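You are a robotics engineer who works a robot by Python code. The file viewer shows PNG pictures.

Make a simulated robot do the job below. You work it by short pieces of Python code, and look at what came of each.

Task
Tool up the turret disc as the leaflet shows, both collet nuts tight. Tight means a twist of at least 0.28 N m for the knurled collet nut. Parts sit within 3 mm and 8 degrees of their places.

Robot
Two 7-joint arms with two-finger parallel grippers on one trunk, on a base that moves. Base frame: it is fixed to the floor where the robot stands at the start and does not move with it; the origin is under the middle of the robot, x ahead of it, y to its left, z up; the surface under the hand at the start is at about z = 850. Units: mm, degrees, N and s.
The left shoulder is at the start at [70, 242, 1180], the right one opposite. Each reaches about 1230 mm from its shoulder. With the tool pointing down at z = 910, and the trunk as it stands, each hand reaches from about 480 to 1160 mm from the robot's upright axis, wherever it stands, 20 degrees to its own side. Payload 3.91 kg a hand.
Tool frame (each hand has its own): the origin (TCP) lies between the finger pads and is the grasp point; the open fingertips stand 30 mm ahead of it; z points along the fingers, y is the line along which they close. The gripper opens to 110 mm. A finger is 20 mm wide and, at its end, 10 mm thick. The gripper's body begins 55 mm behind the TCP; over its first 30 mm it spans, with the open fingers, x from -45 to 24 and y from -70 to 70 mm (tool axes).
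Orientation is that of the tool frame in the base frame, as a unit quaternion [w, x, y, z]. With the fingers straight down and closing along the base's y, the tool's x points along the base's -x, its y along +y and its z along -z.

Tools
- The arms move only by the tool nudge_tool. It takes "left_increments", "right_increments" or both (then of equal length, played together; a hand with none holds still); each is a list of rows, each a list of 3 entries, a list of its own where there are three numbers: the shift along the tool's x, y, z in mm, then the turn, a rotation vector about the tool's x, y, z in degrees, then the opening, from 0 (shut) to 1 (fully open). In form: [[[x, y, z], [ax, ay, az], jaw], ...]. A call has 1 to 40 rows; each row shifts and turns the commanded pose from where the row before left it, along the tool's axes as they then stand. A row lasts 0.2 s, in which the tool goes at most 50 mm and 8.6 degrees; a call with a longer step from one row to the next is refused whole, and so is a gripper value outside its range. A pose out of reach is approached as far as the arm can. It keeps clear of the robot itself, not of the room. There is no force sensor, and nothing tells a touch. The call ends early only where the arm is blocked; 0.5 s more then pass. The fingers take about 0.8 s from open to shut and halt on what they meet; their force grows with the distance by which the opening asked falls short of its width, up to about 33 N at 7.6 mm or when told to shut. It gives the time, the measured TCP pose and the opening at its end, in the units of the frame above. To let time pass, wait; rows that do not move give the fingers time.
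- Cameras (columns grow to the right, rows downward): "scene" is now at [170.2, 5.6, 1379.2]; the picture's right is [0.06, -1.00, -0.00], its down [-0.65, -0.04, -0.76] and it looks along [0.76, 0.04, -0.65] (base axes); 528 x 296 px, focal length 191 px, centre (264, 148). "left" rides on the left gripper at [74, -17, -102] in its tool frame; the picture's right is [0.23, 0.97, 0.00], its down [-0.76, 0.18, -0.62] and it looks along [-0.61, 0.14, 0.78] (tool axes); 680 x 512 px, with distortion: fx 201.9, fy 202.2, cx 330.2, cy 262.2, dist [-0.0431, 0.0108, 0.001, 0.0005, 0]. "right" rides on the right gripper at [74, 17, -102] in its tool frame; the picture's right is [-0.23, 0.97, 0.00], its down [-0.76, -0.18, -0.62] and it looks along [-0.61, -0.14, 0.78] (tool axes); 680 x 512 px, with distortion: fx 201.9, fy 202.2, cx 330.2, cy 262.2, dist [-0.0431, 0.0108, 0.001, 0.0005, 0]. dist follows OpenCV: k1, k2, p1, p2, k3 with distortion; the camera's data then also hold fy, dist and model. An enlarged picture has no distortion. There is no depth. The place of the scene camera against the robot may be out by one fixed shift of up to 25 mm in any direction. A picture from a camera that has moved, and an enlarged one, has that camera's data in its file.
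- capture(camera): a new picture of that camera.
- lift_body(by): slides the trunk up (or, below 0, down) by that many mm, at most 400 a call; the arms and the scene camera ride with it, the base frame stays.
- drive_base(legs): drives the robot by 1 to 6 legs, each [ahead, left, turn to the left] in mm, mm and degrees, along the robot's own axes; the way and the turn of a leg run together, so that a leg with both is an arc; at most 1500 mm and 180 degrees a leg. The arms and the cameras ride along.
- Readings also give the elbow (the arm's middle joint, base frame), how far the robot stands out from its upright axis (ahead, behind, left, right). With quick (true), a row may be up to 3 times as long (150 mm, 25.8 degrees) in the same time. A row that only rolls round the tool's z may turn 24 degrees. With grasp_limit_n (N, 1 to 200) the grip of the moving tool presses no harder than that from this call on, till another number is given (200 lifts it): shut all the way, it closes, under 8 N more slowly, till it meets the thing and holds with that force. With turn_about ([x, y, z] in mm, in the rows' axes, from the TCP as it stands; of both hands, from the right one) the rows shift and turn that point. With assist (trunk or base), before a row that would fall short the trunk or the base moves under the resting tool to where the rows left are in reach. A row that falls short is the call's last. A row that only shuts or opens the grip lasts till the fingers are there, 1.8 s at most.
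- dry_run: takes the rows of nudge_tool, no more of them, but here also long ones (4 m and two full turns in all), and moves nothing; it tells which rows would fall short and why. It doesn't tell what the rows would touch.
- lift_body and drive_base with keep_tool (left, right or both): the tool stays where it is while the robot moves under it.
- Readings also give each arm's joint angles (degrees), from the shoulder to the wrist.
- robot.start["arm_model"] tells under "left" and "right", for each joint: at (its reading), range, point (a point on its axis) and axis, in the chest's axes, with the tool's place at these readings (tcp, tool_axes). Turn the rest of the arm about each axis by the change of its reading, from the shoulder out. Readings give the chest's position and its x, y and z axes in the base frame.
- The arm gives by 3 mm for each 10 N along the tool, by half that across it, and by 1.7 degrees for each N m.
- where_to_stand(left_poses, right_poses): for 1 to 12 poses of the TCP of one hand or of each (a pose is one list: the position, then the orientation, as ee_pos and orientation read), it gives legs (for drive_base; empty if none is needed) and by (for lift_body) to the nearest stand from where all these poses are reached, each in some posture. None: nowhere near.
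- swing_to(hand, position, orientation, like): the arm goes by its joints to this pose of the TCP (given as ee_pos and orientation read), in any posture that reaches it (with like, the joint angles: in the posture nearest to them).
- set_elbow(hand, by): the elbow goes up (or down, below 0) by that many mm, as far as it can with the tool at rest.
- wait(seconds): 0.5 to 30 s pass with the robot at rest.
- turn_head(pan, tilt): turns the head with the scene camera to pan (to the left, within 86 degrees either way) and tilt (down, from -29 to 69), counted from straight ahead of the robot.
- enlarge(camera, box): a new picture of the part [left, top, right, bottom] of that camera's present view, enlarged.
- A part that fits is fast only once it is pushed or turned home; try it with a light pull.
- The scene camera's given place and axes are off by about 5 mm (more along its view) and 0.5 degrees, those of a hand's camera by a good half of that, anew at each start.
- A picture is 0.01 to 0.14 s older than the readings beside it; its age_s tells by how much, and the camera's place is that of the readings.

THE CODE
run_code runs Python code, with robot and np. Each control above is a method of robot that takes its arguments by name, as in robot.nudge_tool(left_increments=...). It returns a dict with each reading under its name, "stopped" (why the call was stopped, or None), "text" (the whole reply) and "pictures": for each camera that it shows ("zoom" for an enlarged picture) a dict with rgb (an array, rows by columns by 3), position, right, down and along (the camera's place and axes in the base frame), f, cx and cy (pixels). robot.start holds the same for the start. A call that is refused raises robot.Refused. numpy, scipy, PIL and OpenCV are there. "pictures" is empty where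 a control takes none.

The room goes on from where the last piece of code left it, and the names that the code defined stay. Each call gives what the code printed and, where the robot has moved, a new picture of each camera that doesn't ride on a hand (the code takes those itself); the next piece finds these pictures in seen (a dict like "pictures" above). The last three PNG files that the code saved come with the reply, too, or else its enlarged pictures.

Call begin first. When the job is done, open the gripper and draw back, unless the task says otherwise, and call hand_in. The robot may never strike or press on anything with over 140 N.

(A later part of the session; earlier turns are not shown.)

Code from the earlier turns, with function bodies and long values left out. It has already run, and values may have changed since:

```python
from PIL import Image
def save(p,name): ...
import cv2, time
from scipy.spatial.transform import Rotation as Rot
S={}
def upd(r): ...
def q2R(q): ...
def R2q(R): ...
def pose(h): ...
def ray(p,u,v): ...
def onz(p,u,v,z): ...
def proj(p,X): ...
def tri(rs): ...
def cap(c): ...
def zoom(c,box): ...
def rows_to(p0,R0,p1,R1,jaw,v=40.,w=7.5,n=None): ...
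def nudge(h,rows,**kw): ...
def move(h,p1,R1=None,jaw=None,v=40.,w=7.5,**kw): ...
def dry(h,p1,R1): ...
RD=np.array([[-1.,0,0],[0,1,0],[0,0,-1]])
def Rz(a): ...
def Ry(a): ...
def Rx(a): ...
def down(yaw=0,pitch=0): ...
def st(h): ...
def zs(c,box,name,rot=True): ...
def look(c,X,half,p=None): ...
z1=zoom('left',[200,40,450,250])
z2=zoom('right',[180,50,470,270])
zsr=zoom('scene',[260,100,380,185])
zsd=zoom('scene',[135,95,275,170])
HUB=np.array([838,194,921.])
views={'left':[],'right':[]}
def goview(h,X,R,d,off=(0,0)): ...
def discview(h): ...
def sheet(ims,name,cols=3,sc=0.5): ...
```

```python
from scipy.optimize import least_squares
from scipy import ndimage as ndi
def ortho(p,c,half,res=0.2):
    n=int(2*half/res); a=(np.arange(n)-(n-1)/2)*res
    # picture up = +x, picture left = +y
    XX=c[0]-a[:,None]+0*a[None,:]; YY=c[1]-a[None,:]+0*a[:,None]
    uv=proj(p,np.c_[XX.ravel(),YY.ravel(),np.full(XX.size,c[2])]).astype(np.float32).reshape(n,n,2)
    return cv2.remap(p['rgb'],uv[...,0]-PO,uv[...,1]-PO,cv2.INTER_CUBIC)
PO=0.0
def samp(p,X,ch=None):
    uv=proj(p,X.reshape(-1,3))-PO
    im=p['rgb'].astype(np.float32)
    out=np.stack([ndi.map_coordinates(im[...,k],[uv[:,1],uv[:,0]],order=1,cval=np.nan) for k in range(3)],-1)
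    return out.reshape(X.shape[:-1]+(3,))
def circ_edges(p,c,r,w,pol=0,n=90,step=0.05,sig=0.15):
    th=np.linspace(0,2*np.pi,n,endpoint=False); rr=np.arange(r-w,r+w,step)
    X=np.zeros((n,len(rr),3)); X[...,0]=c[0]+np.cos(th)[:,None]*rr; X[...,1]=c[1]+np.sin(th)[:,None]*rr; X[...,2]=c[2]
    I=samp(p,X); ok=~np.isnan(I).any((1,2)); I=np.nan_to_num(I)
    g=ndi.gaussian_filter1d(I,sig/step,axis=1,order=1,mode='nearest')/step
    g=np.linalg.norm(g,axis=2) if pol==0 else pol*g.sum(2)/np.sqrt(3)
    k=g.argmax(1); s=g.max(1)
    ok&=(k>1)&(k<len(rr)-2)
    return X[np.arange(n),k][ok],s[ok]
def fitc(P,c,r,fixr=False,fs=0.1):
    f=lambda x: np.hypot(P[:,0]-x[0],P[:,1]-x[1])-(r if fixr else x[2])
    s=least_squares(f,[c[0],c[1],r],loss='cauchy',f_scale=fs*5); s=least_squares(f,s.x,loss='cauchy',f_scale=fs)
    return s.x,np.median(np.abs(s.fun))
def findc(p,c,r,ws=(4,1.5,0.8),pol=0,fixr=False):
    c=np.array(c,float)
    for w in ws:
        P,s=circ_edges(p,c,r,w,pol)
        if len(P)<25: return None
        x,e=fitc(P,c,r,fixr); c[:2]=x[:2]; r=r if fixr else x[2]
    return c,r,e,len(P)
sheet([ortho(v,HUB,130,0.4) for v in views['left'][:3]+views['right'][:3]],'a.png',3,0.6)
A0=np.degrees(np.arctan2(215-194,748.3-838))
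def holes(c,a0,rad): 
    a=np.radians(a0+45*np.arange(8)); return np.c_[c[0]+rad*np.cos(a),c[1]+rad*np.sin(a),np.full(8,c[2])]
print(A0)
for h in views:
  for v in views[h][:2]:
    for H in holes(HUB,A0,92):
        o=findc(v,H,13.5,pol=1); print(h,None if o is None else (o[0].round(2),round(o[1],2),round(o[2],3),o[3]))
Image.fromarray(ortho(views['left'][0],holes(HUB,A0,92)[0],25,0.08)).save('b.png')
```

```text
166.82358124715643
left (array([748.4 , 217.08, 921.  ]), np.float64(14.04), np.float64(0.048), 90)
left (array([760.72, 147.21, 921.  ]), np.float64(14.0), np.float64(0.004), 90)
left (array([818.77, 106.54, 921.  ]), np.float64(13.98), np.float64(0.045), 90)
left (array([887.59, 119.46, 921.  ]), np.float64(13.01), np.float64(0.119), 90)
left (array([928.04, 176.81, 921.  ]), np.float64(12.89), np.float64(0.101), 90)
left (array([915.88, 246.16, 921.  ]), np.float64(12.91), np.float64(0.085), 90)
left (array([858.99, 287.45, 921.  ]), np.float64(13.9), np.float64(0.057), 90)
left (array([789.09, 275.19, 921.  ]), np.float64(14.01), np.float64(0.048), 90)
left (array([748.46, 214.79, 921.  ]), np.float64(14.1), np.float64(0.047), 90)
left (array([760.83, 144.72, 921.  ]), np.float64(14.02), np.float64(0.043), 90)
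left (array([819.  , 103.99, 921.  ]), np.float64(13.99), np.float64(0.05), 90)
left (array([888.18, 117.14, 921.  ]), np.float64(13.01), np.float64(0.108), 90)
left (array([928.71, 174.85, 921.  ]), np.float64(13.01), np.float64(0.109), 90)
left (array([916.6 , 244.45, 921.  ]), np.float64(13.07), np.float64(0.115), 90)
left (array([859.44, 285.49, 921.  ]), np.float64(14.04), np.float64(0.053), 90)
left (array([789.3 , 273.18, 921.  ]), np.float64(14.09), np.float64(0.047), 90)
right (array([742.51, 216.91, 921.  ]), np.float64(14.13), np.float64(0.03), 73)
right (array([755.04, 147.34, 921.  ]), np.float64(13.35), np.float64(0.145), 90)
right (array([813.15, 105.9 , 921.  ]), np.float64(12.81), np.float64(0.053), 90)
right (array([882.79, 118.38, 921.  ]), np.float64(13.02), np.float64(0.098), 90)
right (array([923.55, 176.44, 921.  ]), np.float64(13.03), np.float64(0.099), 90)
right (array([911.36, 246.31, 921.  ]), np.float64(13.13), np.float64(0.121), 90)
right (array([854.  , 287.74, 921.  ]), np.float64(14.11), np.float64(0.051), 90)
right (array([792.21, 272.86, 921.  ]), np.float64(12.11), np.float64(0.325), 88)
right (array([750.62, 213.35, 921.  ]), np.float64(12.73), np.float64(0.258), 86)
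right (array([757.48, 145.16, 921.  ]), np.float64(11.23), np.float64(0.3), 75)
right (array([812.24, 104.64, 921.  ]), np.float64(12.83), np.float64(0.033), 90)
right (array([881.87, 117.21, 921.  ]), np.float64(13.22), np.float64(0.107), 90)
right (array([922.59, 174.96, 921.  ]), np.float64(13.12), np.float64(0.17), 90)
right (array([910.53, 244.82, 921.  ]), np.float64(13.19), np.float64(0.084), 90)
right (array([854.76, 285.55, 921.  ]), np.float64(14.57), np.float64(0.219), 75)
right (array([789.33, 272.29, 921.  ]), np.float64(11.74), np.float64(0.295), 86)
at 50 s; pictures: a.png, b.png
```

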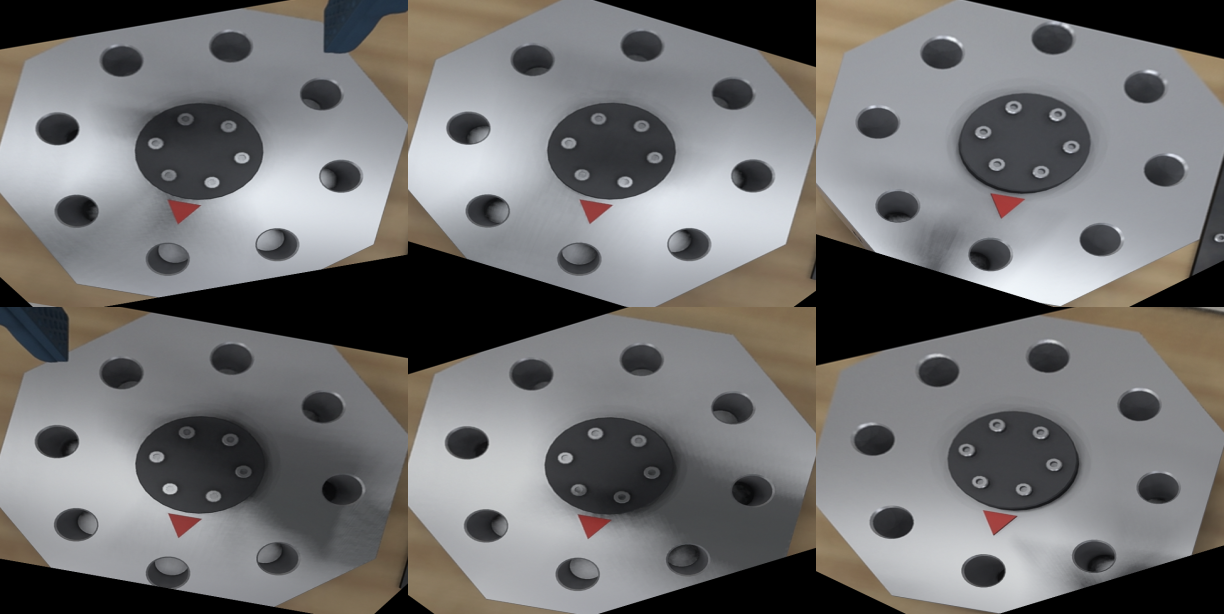

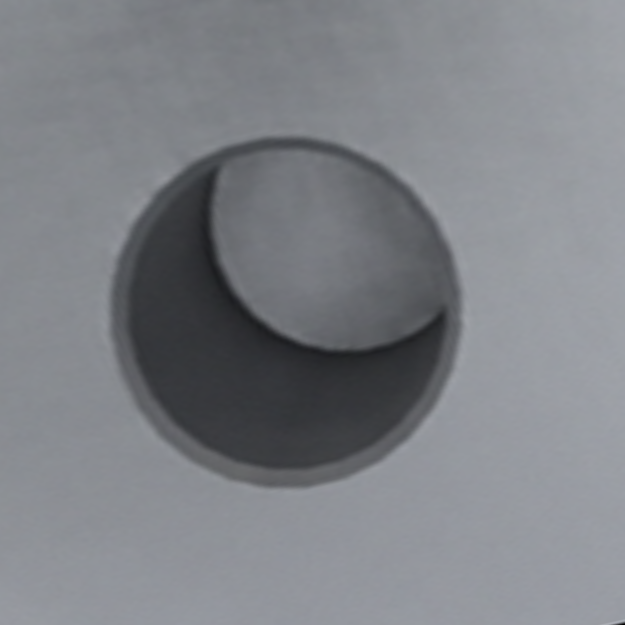

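```python
def outer_edges(p,c,r,w,n=72,step=0.05,sig=0.15,thr=12):
    th=np.linspace(0,2*np.pi,n,endpoint=False); rr=np.arange(r-w,r+w,step)
    X=np.zeros((n,len(rr),3)); X[...,0]=c[0]+np.cos(th)[:,None]*rr; X[...,1]=c[1]+np.sin(th)[:,None]*rr; X[...,2]=c[2]
    I=samp(p,X); ok=~np.isnan(I).any((1,2)); I=np.nan_to_num(I).mean(2)
    g=np.abs(ndi.gaussian_filter1d(I,sig/step,axis=1,order=1,mode='nearest')/step)
    out=[]
    for i in range(n):
        if not ok[i]: continue
        k=np.where((g[i,1:-1]>g[i,:-2])&(g[i,1:-1]>=g[i,2:])&(g[i,1:-1]>max(thr,0.15*g[i].max())))[0]
        if len(k): out.append(X[i,k[-1]+1])
    return np.array(out).reshape(-1,3)
CAL={'left':np.zeros(6),'right':np.zeros(6)}
def corr(p,x):
    """camera with a correction x (shift mm, turn deg; in tool axes)"""
    q=dict(p); Rt=p['Rt']; dR=Rt@Rot.from_rotvec(np.radians(x[3:])).as_matrix()@Rt.T
    q['position']=p['position']+Rt@x[:3]
    for k in('right','down','along'): q[k]=dR@p[k]
    return q
def back(p,uv,z):
    d=p['along']+((uv[:,0]-p['cx'])/p['f'])[:,None]*p['right']+((uv[:,1]-p['cy'])/p['f'])[:,None]*p['down']
    return p['position']+d*((z-p['position'][2])/d[:,2])[:,None]
H0=holes(HUB,A0,92)
for h in views:
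  for v in views[h]:
    # coarse shift
    O=ortho(v,HUB,125,0.5).astype(float).mean(2); val=O>0
    yy,xx=np.mgrid[-40:41,-40:41]*0.5; rr=np.hypot(xx,yy); K=((rr>14.5)&(rr<17))/((rr>14.5)&(rr<17)).sum()-((rr>10.5)&(rr<13))/((rr>10.5)&(rr<13)).sum()
    C=cv2.filter2D(O,-1,K); best=None
    for dx in np.arange(-12,12.1,.5):
        for dy in np.arange(-12,12.1,.5):
            i=np.round(249.5-(H0[:,0]+dx-HUB[0])*2).astype(int); j=np.round(249.5-(H0[:,1]+dy-HUB[1])*2).astype(int)
            s=C[i,j].sum()
            if best is None or s>best[0]: best=(s,dx,dy)
    x=np.r_[v['Rt'].T@np.array([-best[1],-best[2],0]),0,0,0]
    for w in (2.5,1.5,0.8,0.6):
        q=corr(v,x); E=[outer_edges(q,H,14,w) for H in H0]; idx=np.concatenate([np.full(len(e),i) for i,e in enumerate(E)]).astype(int); uv=proj(q,np.vstack(E))
        f=lambda x: np.linalg.norm((back(corr(v,x),uv,921)-H0[idx])[:,:2],axis=1)-14
        s=least_squares(f,x,loss='cauchy',f_scale=w/6); x=s.x
    keep=np.abs(s.fun)<0.3
    v['uv']=uv[keep]; v['idx']=idx[keep]; v['x']=x
    print(h,best[1:],x.round(2),len(uv),keep.sum(),np.median(np.abs(s.fun)).round(3))
```

```text
left (np.float64(0.5), np.float64(3.0)) [ 0.89 -2.25  1.75  0.04 -0.05  0.64] 540 535 0.11
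left (np.float64(1.0), np.float64(1.0)) [ 1.19  0.57  3.13  0.21 -0.18  0.65] 536 532 0.103
left (np.float64(5.0), np.float64(-1.0)) [ 5.58  0.27  3.67  0.41 -0.22  0.7 ] 519 499 0.109
left (np.float64(4.0), np.float64(3.0)) [ 5.16  1.01  4.62  0.58 -0.31  0.93] 518 505 0.106
left (np.float64(0.0), np.float64(5.5)) [ 0.46 -5.13  0.7  -0.09 -0.05  0.7 ] 548 543 0.098
left (np.float64(-1.0), np.float64(6.0)) [ 3.7  -3.89  1.91  0.04 -0.09  0.74] 561 550 0.11
left (np.float64(-5.5), np.float64(4.5)) [ 4.96 -4.98  2.56 -0.02 -0.21  0.89] 575 549 0.114
left (np.float64(-4.5), np.float64(7.5)) [ 8.55 -1.8   1.6   0.36 -0.41  0.73] 568 536 0.126
left (np.float64(-7.5), np.float64(2.0)) [ 7.43 -3.69  3.25 -0.05 -0.2   0.75] 574 558 0.133
left (np.float64(-6.5), np.float64(-0.5)) [ 6.83  0.22  1.52  0.02 -0.12  0.71] 555 543 0.11
right (np.float64(-4.5), np.float64(3.0)) [-4.71 -2.01  3.87  0.05 -0.05  0.57] 489 472 0.096
right (np.float64(-6.0), np.float64(2.0)) [-3.47 -4.36  4.22 -0.09 -0.15  0.56] 511 508 0.092
right (np.float64(-3.5), np.float64(2.5)) [-0.65 -1.24  4.08  0.43 -0.07  0.42] 537 513 0.116
right (np.float64(-0.5), np.float64(3.5)) [ 0.4  -0.52  4.86  0.47 -0.12  0.6 ] 528 506 0.092
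right (np.float64(-6.5), np.float64(3.5)) [-6.   -3.62  4.67 -0.2  -0.13  0.53] 492 452 0.084
right (np.float64(-2.0), np.float64(3.5)) [-4.15 -0.33  5.47  0.16 -0.02  0.54] 476 448 0.092
right (np.float64(-1.5), np.float64(2.0)) [-3.27  1.78  3.34  0.03  0.18  0.62] 530 499 0.087
right (np.float64(-1.5), np.float64(0.0)) [-0.13  1.64  3.17  0.08  0.08  0.6 ] 557 533 0.104
right (np.float64(-3.5), np.float64(-1.5)) [ 2.98 -0.72  4.05  0.1  -0.11  0.64] 574 531 0.1
at 50 s; pictures: none, as the robot has not moved
```

```python
allv=views['left']+views['right']
def camfix(p,x,y=None):
    q=corr(p,x)
    if y is not None:
        dR=Rot.from_rotvec(np.radians(y[3:])).as_matrix()
        q['position']=p['tcp']+dR@(q['position']-p['tcp'])+y[:3]
        for k in('right','down','along'): q[k]=dR@q[k]
    return q
def res_all(X,sp=0.3,sr=0.1):
    out=[]
    c=X[12:15];Hs=holes(c,X[15],X[16])
    for i,v in enumerate(allv):
        x=X[0:6] if v['cam']=='left' else X[6:12]; y=X[18+6*i:24+6*i]
        out.append((np.linalg.norm((back(camfix(v,x,y),v['uv'][::2],c[2])-Hs[v['idx'][::2]])[:,:2],axis=1)-X[17])/0.25)
        out.append(y/np.array([sp]*3+[sr]*3))
    return np.concatenate(out)
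X0=np.r_[np.zeros(12),HUB,A0,92,14,np.zeros(6*len(allv))]
s=least_squares(res_all,X0); X=s.x
cov=np.linalg.inv(s.jac.T@s.jac); sd=np.sqrt(np.diag(cov))
np.set_printoptions(suppress=True,linewidth=160)
print(X[:6].round(2),sd[:6].round(2));print(X[6:12].round(2),sd[6:12].round(2));print(X[12:18].round(2),sd[12:18].round(2))
print(X[18:].reshape(-1,6).round(2))
```

```text
[ 4.52 -2.25 -3.12  0.04 -0.24 -0.24] [0.24 0.2  1.17 0.04 0.04 0.09]
[-1.07 -2.12 -1.57  0.04 -0.1  -0.42] [0.23 0.19 1.16 0.04 0.04 0.09]
[835.   194.93 927.46 167.84  91.8   13.86] [0.09 0.09 0.33 0.08 0.37 0.06]
[[ 0.15  0.38  0.71  0.01  0.06  0.14]
 [ 0.28  0.23 -0.61 -0.03 -0.03  0.12]
 [-0.86 -0.46 -0.68  0.04  0.   -0.  ]
 [ 1.02  0.54 -0.88  0.13 -0.08 -0.26]
 [-0.39 -1.38  0.79 -0.19  0.18  0.09]
 [-0.8  -0.14  0.62 -0.06  0.08  0.04]
 [ 0.43  0.63  0.02  0.05  0.03 -0.1 ]
 [-0.44  0.17  0.14  0.19  0.13  0.01]
 [ 0.26  0.16 -0.72  0.    0.    0.03]
 [-0.46 -0.8   0.95 -0.05 -0.01  0.07]
 [ 0.27  0.36  0.36  0.02 -0.04  0.02]
 [ 0.3   0.26 -0.03  0.09 -0.06  0.03]
 [-0.1   0.73  0.43  0.04  0.01  0.09]
 [-0.81 -0.43 -0.42  0.1  -0.01 -0.1 ]
 [ 0.27 -0.08 -1.18  0.02 -0.11  0.03]
 [-0.26 -0.32 -1.1  -0.06  0.09  0.05]
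 [ 0.16 -0.19  0.68  0.09 -0.02 -0.03]
 [ 0.06 -0.02  0.72  0.1  -0.07  0.  ]
 [ 0.94  0.35  0.2   0.08 -0.05 -0.04]]
at 50 s; pictures: none, as the robot has not moved
```

```python
CAL['left']=X[:6].copy(); CAL['right']=X[6:12].copy(); DC=X[12:15].copy(); DA=X[15]; DR=X[16]; HR=X[17]
def locate(v,sel=range(8),y0=None,verbose=False):
    """true tool pose from the disc's holes: returns y (shift, turn of the tool against its reading)"""
    Hs=holes(DC,DA,DR); y=np.zeros(6) if y0 is None else y0
    for w in (3,2,1.2,0.7,0.6):
        q=camfix(v,CAL[v['cam']],y); E=[outer_edges(q,Hs[i],HR,w) for i in sel]; idx=np.concatenate([np.full(len(e),i) for i,e in zip(sel,E)]).astype(int); uv=proj(q,np.vstack(E))
        f=lambda y: np.r_[np.linalg.norm((back(camfix(v,CAL[v['cam']],y),uv,DC[2])-Hs[idx])[:,:2],axis=1)-HR, 0.03*y/np.array([1,1,1,.2,.2,.2])]
        s=least_squares(f,y,loss='cauchy',f_scale=w/6); y=s.x
    keep=np.abs(s.fun[:-6])<0.3; v['uv']=uv[keep]; v['idx']=idx[keep]
    return y
move('right',[829,161,1080],down(-90,0)); move('right',[874,183,1080],down(0,0))
robot.wait(seconds=1)
def rep(tag):
    v=discview('right'); views['right'].pop(); y=locate(v); rv=np.degrees(Rot.from_matrix(v['Rt']@RD.T).as_rotvec())
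    print(tag,'read',v['tcp'],rv.round(2),'| seen',(v['tcp']+y[:3]).round(2),(rv+y[3:]).round(2),S['chest position'],S['robot x, y, heading']); return v
rep('start')
for k in range(2):
    nudge('right',[[[0,0,0],[0,0,0],1]]); rep('zero')
for d in ([10,0,0],[-10,0,0],[10,0,0],[-10,0,0],[0,10,0],[0,-10,0],[0,0,10],[0,0,-10],[0,1,0],[0,1,0],[0,-1,0],[0,-1,0]):
    nudge('right',[[d,[0,0,0],1]]); rep(str(d))
```

```text
start read [ 872.2  183.9 1079.6] [-0.11  0.   -0.23] | seen [ 873.06  182.4  1079.36] [-0.01 -0.01 -0.24] [12.6, 5.9, 1182.8] [-3.1, -2.2, -0.1]
zero read [ 872.1  183.8 1079.7] [-0.34 -0.11 -0.34] | seen [ 872.81  182.34 1079.47] [-0.26 -0.15 -0.36] [12.5, 5.9, 1182.8] [-3.1, -2.2, -0.1]
zero read [ 872.1  183.8 1079.7] [-0.34 -0.11 -0.34] | seen [ 872.86  182.33 1079.47] [-0.26 -0.13 -0.36] [12.5, 5.9, 1182.8] [-3.1, -2.2, -0.1]
[10, 0, 0] read [ 862.8  182.9 1079.3] [-0.23 -0.11 -0.34] | seen [ 863.33  182.74 1078.1 ] [-0.31 -0.15 -0.32] [12.3, 5.6, 1182.9] [-3.1, -2.2, -0.1]
[-10, 0, 0] read [ 873.1  182.9 1078.9] [-0.34  0.   -0.34] | seen [ 873.21  182.92 1079.3 ] [-0.37  0.02 -0.44] [12.4, 5.8, 1182.3] [-3.1, -2.2, -0.1]
[10, 0, 0] read [ 863.2  182.3 1079.6] [-0.34 -0.11 -0.34] | seen [ 864.03  181.91 1078.29] [-0.28 -0.16 -0.32] [12.0, 5.5, 1182.4] [-3.1, -2.2, -0.1]
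[-10, 0, 0] read [ 873.5  182.1 1078.5] [-0.23  0.   -0.34] | seen [ 873.58  181.31 1078.03] [-0.24 -0.05 -0.39] [12.4, 5.7, 1182.3] [-3.1, -2.2, -0.1]
[0, 10, 0] read [ 873.8  193.1 1079.8] [-0.34 -0.11 -0.34] | seen [ 874.31  193.24 1079.87] [-0.24 -0.13 -0.42] [12.3, 6.0, 1182.3] [-3.1, -2.2, -0.1]
[0, -10, 0] read [ 872.7  183.  1079. ] [-0.23 -0.11 -0.34] | seen [ 872.1   182.51 1078.75] [-0.22 -0.18 -0.41] [12.3, 5.3, 1182.3] [-3.1, -2.2, -0.1]
[0, 0, 10] read [ 874.3  184.  1068.2] [-0.34 -0.11 -0.34] | seen [ 874.47  183.27 1068.7 ] [-0.34 -0.22 -0.4 ] [12.5, 5.6, 1182.3] [-3.1, -2.2, -0.1]
[0, 0, -10] read [ 872.8  183.5 1078.5] [-0.34 -0.11 -0.34] | seen [ 873.82  184.14 1078.74] [-0.3  -0.17 -0.25] [12.0, 5.7, 1182.3] [-3.1, -2.2, -0.1]
[0, 1, 0] read [ 873.4  185.5 1079.3] [-0.34 -0.11 -0.34] | seen [ 874.35  184.92 1080.85] [-0.27 -0.06 -0.36] [12.2, 5.7, 1182.3] [-3.1, -2.2, -0.1]
[0, 1, 0] read [ 874.8  185.1 1078.1] [-0.23 -0.11 -0.34] | seen [ 875.79  184.43 1077.73] [-0.17 -0.13 -0.43] [12.2, 5.7, 1182.3] [-3.1, -2.2, -0.1]
[0, -1, 0] read [ 873.9  183.7 1079.8] [-0.34 -0.11 -0.34] | seen [ 873.26  182.44 1078.68] [-0.27 -0.   -0.31] [12.2, 5.7, 1182.4] [-3.1, -2.2, -0.1]
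[0, -1, 0] read [ 874.8  182.2 1080.2] [-0.34 -0.11 -0.34] | seen [ 874.34  181.43 1081.04] [-0.38 -0.16 -0.39] [12.2, 5.8, 1182.3] [-3.1, -2.2, -0.1]
at 64 s; pictures: scene, 152_zoom.png, 155_zoom.png, 158_zoom.png
```

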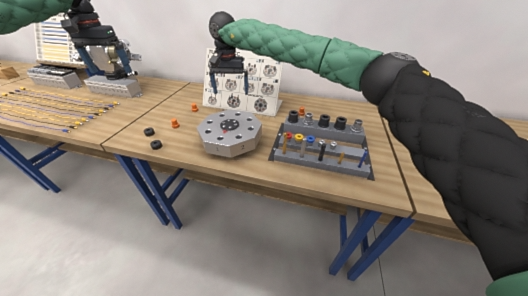

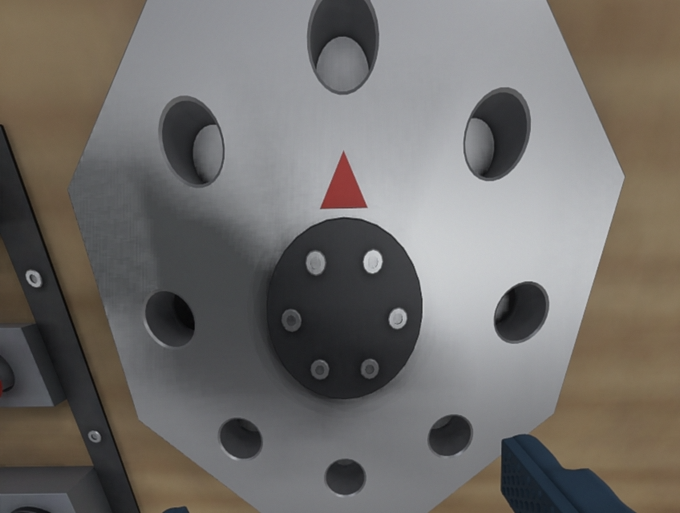

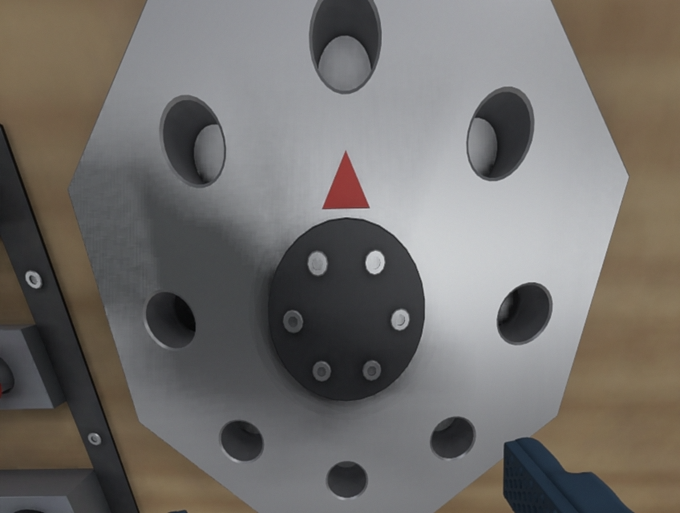

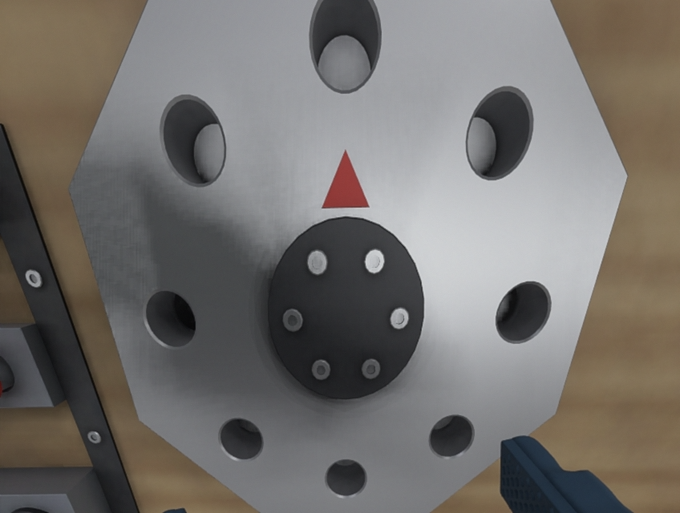

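```python
def camR(p): return np.c_[p['right'],p['down'],p['along']]
for h in views:
    T=np.array([v['Rt'].T@(v['position']-v['tcp']) for v in views[h]]); print(h,T.mean(0).round(2),T.std(0).round(2))
    Rs=Rot.from_matrix([v['Rt'].T@camR(v) for v in views[h]]); m=Rs.mean(); print(m.as_matrix().round(4),np.degrees((Rs*m.inv()).as_rotvec()).std(0).round(3))
MOUNT={}
for h in views:
    MOUNT[h]=(np.mean([v['Rt'].T@(v['position']-v['tcp']) for v in views[h]],0),Rot.from_matrix([v['Rt'].T@camR(v) for v in views[h]]).mean().as_matrix())
def toolfrom(q,h):
    """tool pose from a corrected camera q"""
    t,Rm=MOUNT[h]; x=CAL[h]; Rm=Rot.from_rotvec(np.radians(x[3:])).as_matrix()@Rm; t=t+x[:3]
    R=Rot.from_matrix(camR(q)@Rm.T).as_matrix(); return q['position']-R@t,R
def rep(tag):
    v=discview('right'); views['right'].pop(); y=locate(v); rv=np.degrees(Rot.from_matrix(v['Rt']@RD.T).as_rotvec())
    p,R=toolfrom(camfix(v,CAL['right'],y),'right'); p2,R2=toolfrom(corr(v,CAL['right']),'right')
    print(tag,'read',v['tcp'],'cam',p2.round(1),'| seen',p.round(2),np.degrees(Rot.from_matrix(R@RD.T).as_rotvec()).round(2),'far',(p+150*R[:,2]).round(2)); return v
rep('s')
for d in ([10,0,0],[-10,0,0],[10,0,0],[-10,0,0],[0,1,0],[0,1,0],[0,-1,0],[0,-1,0],[0.5,0,0],[0.5,0,0],[0.5,0,0],[0,0,1],[0,0,1]):
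    nudge('right',[[d,[0,0,0],1]]); rep(str(d))
save(seen['scene'],'a.png')
```

```text
left [  73.6   -17.71 -102.41] [1.21 0.78 0.96]
[[ 0.2262 -0.7621 -0.6067]
 [ 0.9741  0.1767  0.1413]
 [-0.0005 -0.6229  0.7823]] [0.055 0.046 0.037]
right [  73.18   16.81 -102.52] [0.84 0.48 0.98]
[[-0.2279 -0.7612 -0.6072]
 [ 0.9737 -0.1784 -0.1419]
 [-0.0003 -0.6235  0.7818]] [0.082 0.079 0.063]
s read [ 874.8  182.2 1080.2] cam [ 874.5  183.7 1078.3] | seen [ 874.03  182.94 1079.14] [-0.24 -0.1  -0.35] far [874.28 182.3  929.14]
[10, 0, 0] read [ 864.2  181.7 1080.1] cam [ 864.1  182.1 1079.6] | seen [ 865.14  181.47 1080.58] [-0.26 -0.18 -0.37] far [865.62 180.79 930.59]
[-10, 0, 0] read [ 873.7  183.8 1080.3] cam [ 873.3  183.3 1079.5] | seen [ 874.23  183.22 1079.67] [-0.29  0.01 -0.33] far [874.19 182.46 929.67]
[10, 0, 0] read [ 863.2  183.3 1079.2] cam [ 861.5  183.8 1079.3] | seen [ 863.34  182.24 1079.01] [-0.2  -0.15 -0.33] far [863.75 181.73 929.01]
[-10, 0, 0] read [ 873.4  183.  1079.8] cam [ 873.7  183.1 1081.4] | seen [ 873.48  183.23 1079.43] [-0.24 -0.   -0.34] far [873.49 182.59 929.43]
[0, 1, 0] read [ 873.7  185.4 1078.4] cam [ 873.2  185.2 1079.4] | seen [ 873.87  184.27 1079.26] [-0.25 -0.08 -0.34] far [874.07 183.62 929.26]
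[0, 1, 0] read [ 873.5  185.4 1078.9] cam [ 872.9  185.8 1080.4] | seen [ 874.2   185.28 1079.45] [-0.23 -0.1  -0.34] far [874.47 184.69 929.45]
[0, -1, 0] read [ 873.5  184.2 1080.4] cam [ 873.7  183.2 1080.6] | seen [ 874.06  183.58 1079.83] [-0.23 -0.1  -0.36] far [874.33 182.97 929.83]
[0, -1, 0] read [ 873.   184.2 1080.6] cam [ 872.4  184.7 1080.5] | seen [ 874.14  183.6  1079.86] [-0.25 -0.05 -0.35] far [874.28 182.94 929.87]
[0.5, 0, 0] read [ 873.1  184.5 1079.9] cam [ 872.3  184.7 1080.6] | seen [ 873.65  183.43 1080.17] [-0.23 -0.08 -0.36] far [873.86 182.83 930.17]
[0.5, 0, 0] read [ 871.4  183.9 1080.4] cam [ 871.5  184.6 1080.2] | seen [ 872.94  183.54 1080.41] [-0.26 -0.09 -0.36] far [873.16 182.88 930.42]
[0.5, 0, 0] read [ 871.6  182.9 1078.9] cam [ 871.3  184.1 1080.4] | seen [ 872.11  183.52 1079.92] [-0.23 -0.09 -0.35] far [872.35 182.91 929.92]
[0, 0, 1] read [ 872.   183.3 1078. ] cam [ 871.1  184.7 1079.7] | seen [ 871.44  183.58 1079.19] [-0.26 -0.1  -0.36] far [871.7 182.9 929.2]
[0, 0, 1] read [ 872.2  184.  1078.5] cam [ 871.5  183.6 1079.1] | seen [ 871.96  183.47 1078.4 ] [-0.24 -0.06 -0.36] far [872.11 182.83 928.4 ]
at 71 s; pictures: scene, a.png
```

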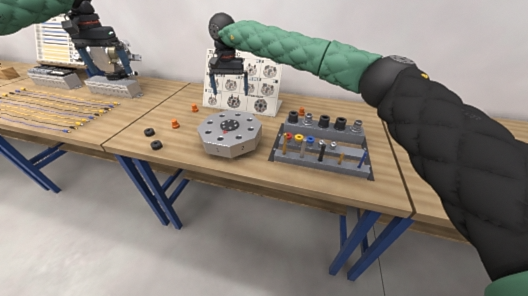

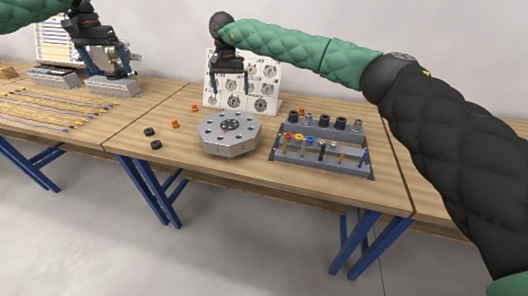

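```python
NOM={'left':np.array([74,-17.3,-102.3]),'right':np.array([73.7,17.1,-102.3])}
NOMR={h:MOUNT[h][1] for h in MOUNT}
def fuse(v):
    h=v['cam']; Rc=Rot.from_matrix(camR(v)@NOMR[h].T); R=Rot.concatenate([Rc,Rot.from_matrix(v['Rt'])]).mean([0.7,0.3]).as_matrix()
    p=0.5*(v['tcp']+v['position']-R@NOM[h]); return p,R
def camat(v,p,R,x=None):
    h=v['cam']; x=CAL[h] if x is None else x
    q=dict(v); Rc=R@Rot.from_rotvec(np.radians(x[3:])).as_matrix()@NOMR[h]
    q['position']=p+R@(NOM[h]+x[:3]); q['right'],q['down'],q['along']=Rc.T; q['p']=p; q['R']=R; return q
def cam(v,y=None,x=None):
    if 'fp' not in v: v['fp'],v['fR']=fuse(v)
    p,R=v['fp'],v['fR']
    if y is not None: p=p+y[:3]; R=Rot.from_rotvec(np.radians(y[3:])).as_matrix()@R
    return camat(v,p,R,x)
def res_all(X,sp=0.45,sr=0.06):
    out=[]
    c=X[12:15];Hs=holes(c,X[15],X[16])
    for i,v in enumerate(allv):
        x=X[0:6] if v['cam']=='left' else X[6:12]; y=X[18+6*i:24+6*i]
        out.append((np.linalg.norm((back(cam(v,y,x),v['uv'][::2],c[2])-Hs[v['idx'][::2]])[:,:2],axis=1)-X[17])/0.3)
        out.append(y/np.array([sp]*3+[sr]*3))
    out.append(X[:12]/np.array(([3]*3+[.3]*3)*2))
    return np.concatenate(out)
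s=least_squares(res_all,X); X=s.x
cov=np.linalg.inv(s.jac.T@s.jac); sd=np.sqrt(np.diag(cov))
print(X[:6].round(2),sd[:6].round(2));print(X[6:12].round(2),sd[6:12].round(2));print(X[12:18].round(2),sd[12:18].round(2))
print(X[18:].reshape(-1,6).round(2)); print(X[18:].reshape(-1,6).std(0))
```

```text
[ 4.01 -1.99 -1.78  0.07 -0.25 -0.08] [0.29 0.22 1.34 0.03 0.03 0.07]
[-1.65 -1.98 -0.31  0.06 -0.09 -0.26] [0.28 0.22 1.32 0.03 0.03 0.07]
[834.98 195.21 927.84 167.68  91.19  13.77] [0.12 0.12 0.46 0.07 0.43 0.06]
[[ 0.1   0.34 -0.2   0.01  0.03  0.1 ]
 [ 0.36 -0.22 -0.95 -0.02 -0.01  0.11]
 [-0.76 -0.32 -0.69  0.03  0.02 -0.01]
 [ 0.84  0.8  -0.58  0.08 -0.05 -0.25]
 [ 0.33 -1.5   1.33 -0.06  0.06  0.07]
 [-0.81 -0.51  0.6  -0.03  0.04  0.04]
 [ 0.75  0.08  0.06 -0.    0.03 -0.09]
 [-1.06 -0.26  0.09  0.13  0.07 -0.01]
 [ 0.12  0.54 -0.43  0.    0.01  0.04]
 [-0.42 -0.93  0.76 -0.02 -0.02  0.07]
 [ 0.    0.82  0.01  0.02 -0.02  0.04]
 [ 0.39 -0.29 -0.14  0.01 -0.02  0.02]
 [ 0.67  1.32  0.15  0.   -0.03  0.05]
 [-0.91 -0.29 -0.5   0.03 -0.01 -0.08]
 [ 0.13  0.15 -0.62  0.04 -0.01  0.  ]
 [-0.36 -0.3  -0.01 -0.03  0.03  0.06]
 [ 0.01 -0.08  0.71  0.05 -0.01 -0.04]
 [ 0.2   0.07  0.09  0.03 -0.05 -0.  ]
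 [ 0.42  0.58  0.33  0.03  0.01 -0.04]]
[0.55485419 0.6361996  0.55943288 0.04170694 0.03328551 0.08055392]
at 71 s; pictures: none, as the robot has not moved
```

```python
CAL['left']=X[:6].copy(); CAL['right']=X[6:12].copy(); DC=X[12:15].copy(); DA=X[15]; DR=X[16]; HR=X[17]
def zm(h,box):
    z=zoom(h,box); z['tcp'],z['Rt']=pose(h); z['cam']=h; return z
def tcam(v): return camat(v,np.zeros(3),np.eye(3))
def mark(p,pts,col=(255,0,0),im=None,r=2):
    im=np.ascontiguousarray(p['rgb'].copy()) if im is None else im
    for u,v in proj(p,pts):
        if abs(u)<5000 and abs(v)<5000: cv2.circle(im,(int(round(u*16)),int(round(v*16))),r*16,col,-1 if r<2 else 1,cv2.LINE_AA,4)
    return im
ims=[]
for h,boxes in (('left',[[205,185,285,245],[375,220,455,280]]),('right',[[205,215,285,275],[385,180,465,240]])):
    for b in boxes:
        z=zm(h,b); q=tcam(z)
        ims.append(mark(q,[[x,y,zz] for x in(-10,10) for y in(-55.1,55.1) for zz in (30,20,10,0)]))
sheet(ims,'a.png',2,1)
```

```text
at 71 s; pictures: a.png
```

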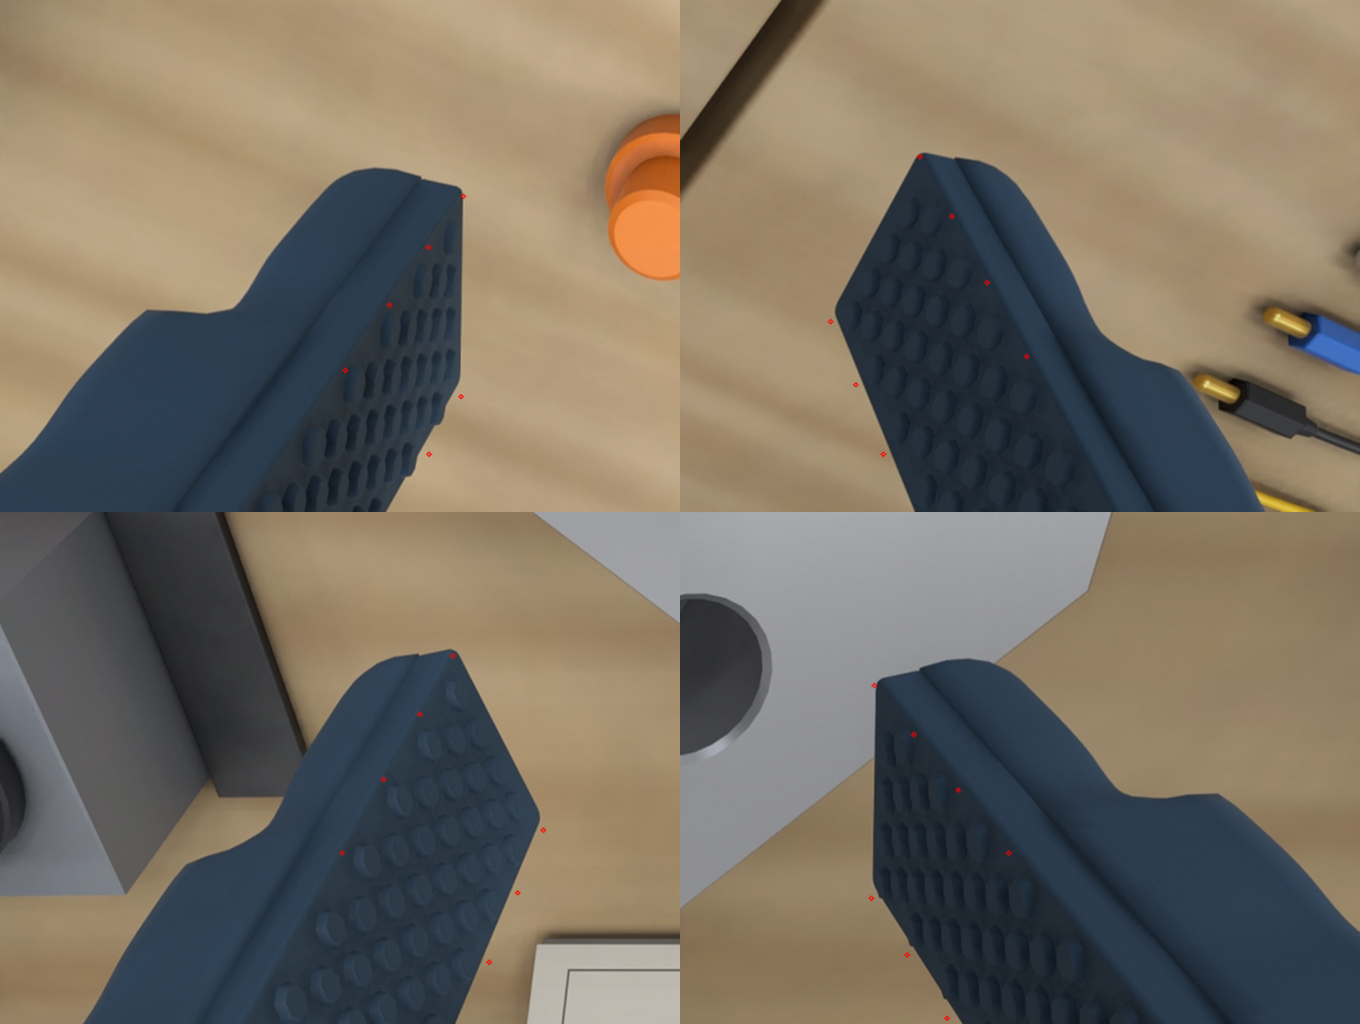

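```python
def zbox(h,pts,pad=6):
    p=cap(h); uv=proj(p,pts); lo=np.maximum(uv.min(0)-pad,0); hi=np.minimum(uv.max(0)+pad,[680,512])
    return zm(h,[lo[0],lo[1],hi[0],hi[1]])
def zat(h,X,rad):
    X=np.array(X,float); return zbox(h,[X+rad*np.array(d) for d in([1,0,0],[-1,0,0],[0,1,0],[0,-1,0],[0,0,1],[0,0,-1])],3)
move('right',[850,0,1100],down(-12,0))
RV=[]
RC=np.array([795,-160,910.])
rackpts=np.array([[719,-30,990],[660,-298,960],[720,-30,870],[660,-298,870],[930,-55,950],[875,-300,950],[930,-55,880],[875,-300,880]])
for yaw,pitch,d in [(-12,0,330),(-12,45,330),(-102,20,330),(-192,15,330)]:
    if goview('right',RC,down(yaw,pitch),d):
        st('right'); RV.append(zbox('right',rackpts))
        if pitch==45:
            side=[zat('right',X_,55) for X_ in ([912,-105,920],[880,-240,920],[802,-92,895],[778,-205,890])]
sheet([v['rgb'] for v in RV],'a.png',2,1); sheet([v['rgb'] for v in side],'b.png',2,1)
```

```text
right [ 815.8 -171.  1131.4] z [ 0.     0.004 -1.   ] yaw -11.9 open 110.1 J [92.2, 39.8, -77.5, 96.3, -87.1, 103.0, -111.0] t 74.2
right [ 647.3 -136.2 1087.4] z [ 0.692 -0.151 -0.706] yaw -12.1 open 110.1 J [92.8, 46.3, -86.5, 136.1, -129.8, 100.4, -83.2] t 76.6
right [ 801.6  -99.9 1133.6] z [-0.073 -0.333 -0.94 ] yaw -102.0 open 110.1 J [113.9, 27.0, -108.3, 92.6, -75.3, 101.4, -17.4] t 79.8
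right [ 834.4 -159.3 1134.7] z [-0.248  0.05  -0.967] yaw 168.0 open 110.1 J [115.3, 33.3, -113.3, 85.5, -56.2, 91.0, 58.1] t 82.9
at 83 s; pictures: scene, a.png, b.png
```

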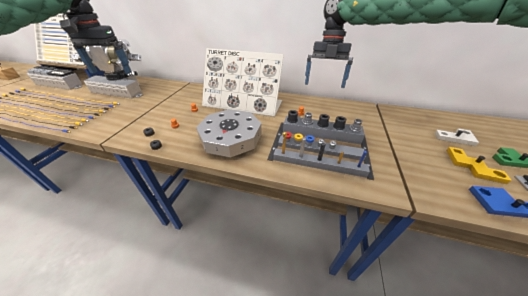

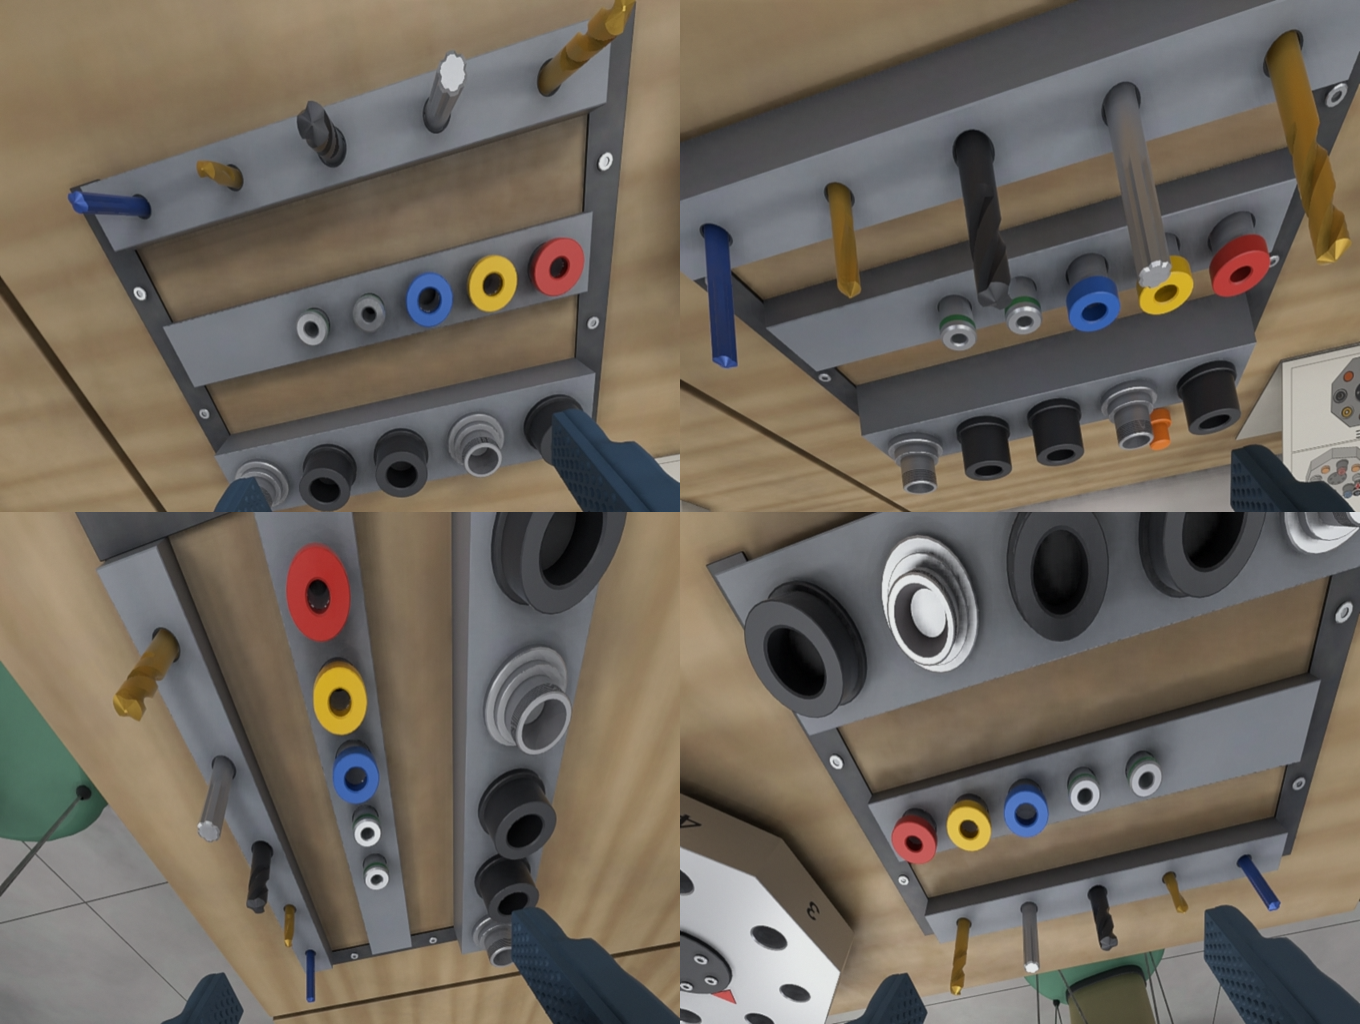

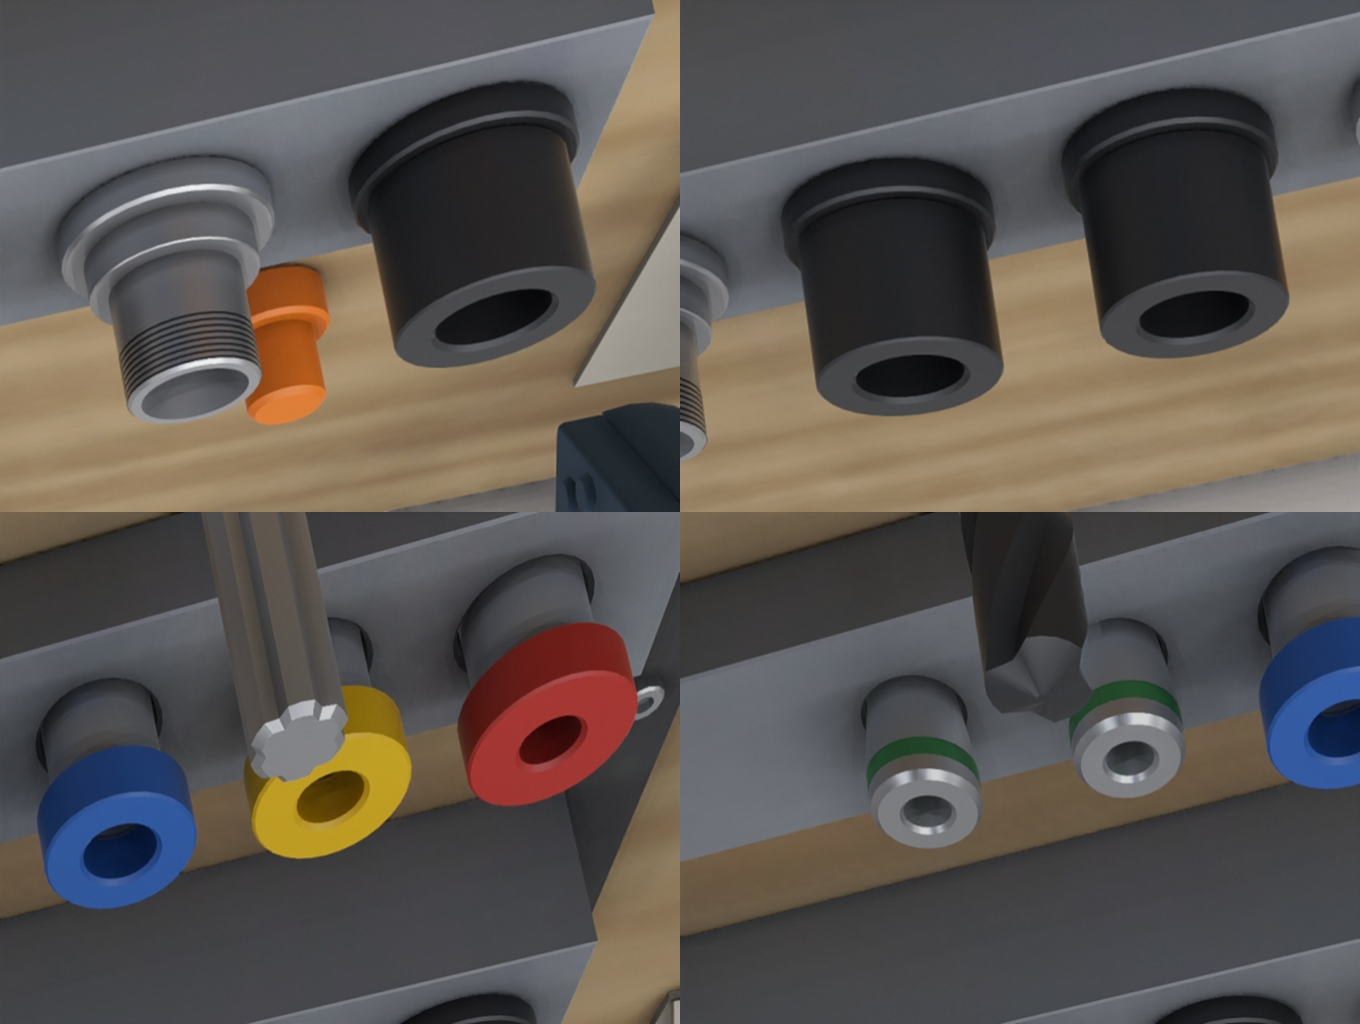

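```python
C=[cam(v) for v in RV]
off=[(0,0),(680,0),(0,512),(680,512)]
obs=dict(
 drill=[None,(1333,255),(128,712),(957,992)],
 reamer=[(453,72),(1155,271),(209,831),(1032,968)],
 mill=[(313,120),(994,292),(257,905),(1108,942)],
 cdrill=[(200,165),(852,295),(288,945),(1182,910)],
 tap=[(72,201),(726,364),(310,1000),(1274,907)],
 red=[(559,266),(1240,273),(318,594),(914,843)],
 yel=[(493,283),(1167,292),(340,701),(969,828)],
 blue=[(429,300),(1094,311),(355,777),(1026,813)],
 col1=[(369,314),(1024,320),(367,833),(1085,796)],
 col2=[(312,329),(959,338),(377,879),(1146,777)],
 holdA=[None,(1213,414),(570,552),None],
 chuckA=[(483,458),(1136,440),(543,724),None],
 holdB=[(402,474),(1060,454),(524,828),(1060,574)],
 holdC=[(325,489),(988,469),None,None],
 rackh_drill=[(551,77),(1283,55),(164,644),None],
 rackh_tap=[(140,206),(716,237),None,(1246,862)],
 rack1c=[(606,103),None,(163,538),None],
 rack2c=[(165,324),(767,330),None,(1320,677)],
 rack3c=[(216,456),(861,434),None,None],
 screw=[(140,293),None,None,(1299,784)],
)
P0={}
for n,o in obs.items():
    X_,e=tri([ray(C[i],o[i][0]-off[i][0],o[i][1]-off[i][1]) for i in range(4) if o[i]]); P0[n]=X_; print(n,X_.round(1),e)
```

```text
drill [724.3 -31.4 975.1] [0.24, 0.42, 0.43]
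reamer [710.3 -96.4 962.7] [1.21, 0.63, 0.21, 0.85]
mill [ 695.8 -162.8  951.7] [0.95, 0.51, 0.72, 0.64]
cdrill [ 681.8 -228.7  932.2] [1.31, 0.93, 0.72, 1.51]
tap [ 666.9 -295.3  950.2] [1.46, 0.5, 1.22, 0.62]
red [817.7 -48.4 898.9] [0.22, 0.48, 0.41, 0.13]
yel [808.1 -93.  898.8] [0.29, 0.45, 0.36, 0.7]
blue [ 798.4 -138.   898.3] [0.28, 0.6, 1.06, 0.43]
col1 [ 788.3 -182.8  893. ] [0.8, 0.44, 0.26, 0.23]
col2 [ 779.4 -227.9  892.5] [0.87, 0.46, 0.84, 0.76]
holdA [929.9 -77.3 933. ] [2.72, 2.72]
chuckA [ 914.  -140.7  940.9] [0.86, 0.28, 0.8]
holdB [ 900.5 -206.8  937.6] [0.5, 1.08, 0.9, 0.32]
holdC [ 885.9 -273.5  937.4] [0.67, 0.67]
rackh_drill [725.1 -30.1 881.4] [1.19, 0.47, 1.23]
rackh_tap [ 667.1 -295.7  881.5] [0.94, 0.23, 0.82]
rack1c [751.8  -0.4 875.2] [1.15, 1.15]
rack2c [ 746.3 -366.7  836.7] [21.86, 10.15, 16.9]
rack3c [ 832.  -366.3  894.5] [1.01, 1.01]
screw [ 701.8 -348.7  856.1] [0.28, 0.28]
at 83 s; pictures: none, as the robot has not moved
```

```python
move('right',[800,-130,1150],down(-100,0)); move('right',[750,-200,1150],down(0,0))
LV={k:[] for k in('p1','p2','n1','n2')}
G={'p1':[918,487,868],'p2':[1075,441,868],'n1':[855,584,860],'n2':[760,503,860]}
for X_,yaw,pitch,d in [([880,500,860],0,0,330),([880,500,860],0,50,330),([880,500,860],80,20,330)]:
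    if goview('left',np.array(X_,float),down(yaw,pitch),d):
        st('left')
        for k in LV: LV[k].append(zat('left',G[k],45))
sheet([v['rgb'] for k in LV for v in LV[k]],'a.png',3,0.7)
```

```text
left [ 902.9  506.3 1089.6] z [ 0.002 -0.004 -1.   ] yaw -0.2 open 110.2 J [101.4, 53.8, -96.4, 75.9, -84.3, 93.5, -158.3] t 91.3
left [ 719.7  507.9 1019.9] z [ 0.763 -0.002 -0.647] yaw 0.1 open 110.2 J [92.4, 85.6, -96.5, 123.0, -130.1, 49.7, -126.8] t 93.3
left [ 862.8  443.5 1082.4] z [ 0.068  0.342 -0.937] yaw 79.7 open 110.2 J [97.2, 53.3, -91.2, 90.9, -104.7, 102.8, -65.3] t 97.0
at 97 s; pictures: scene, a.png
```

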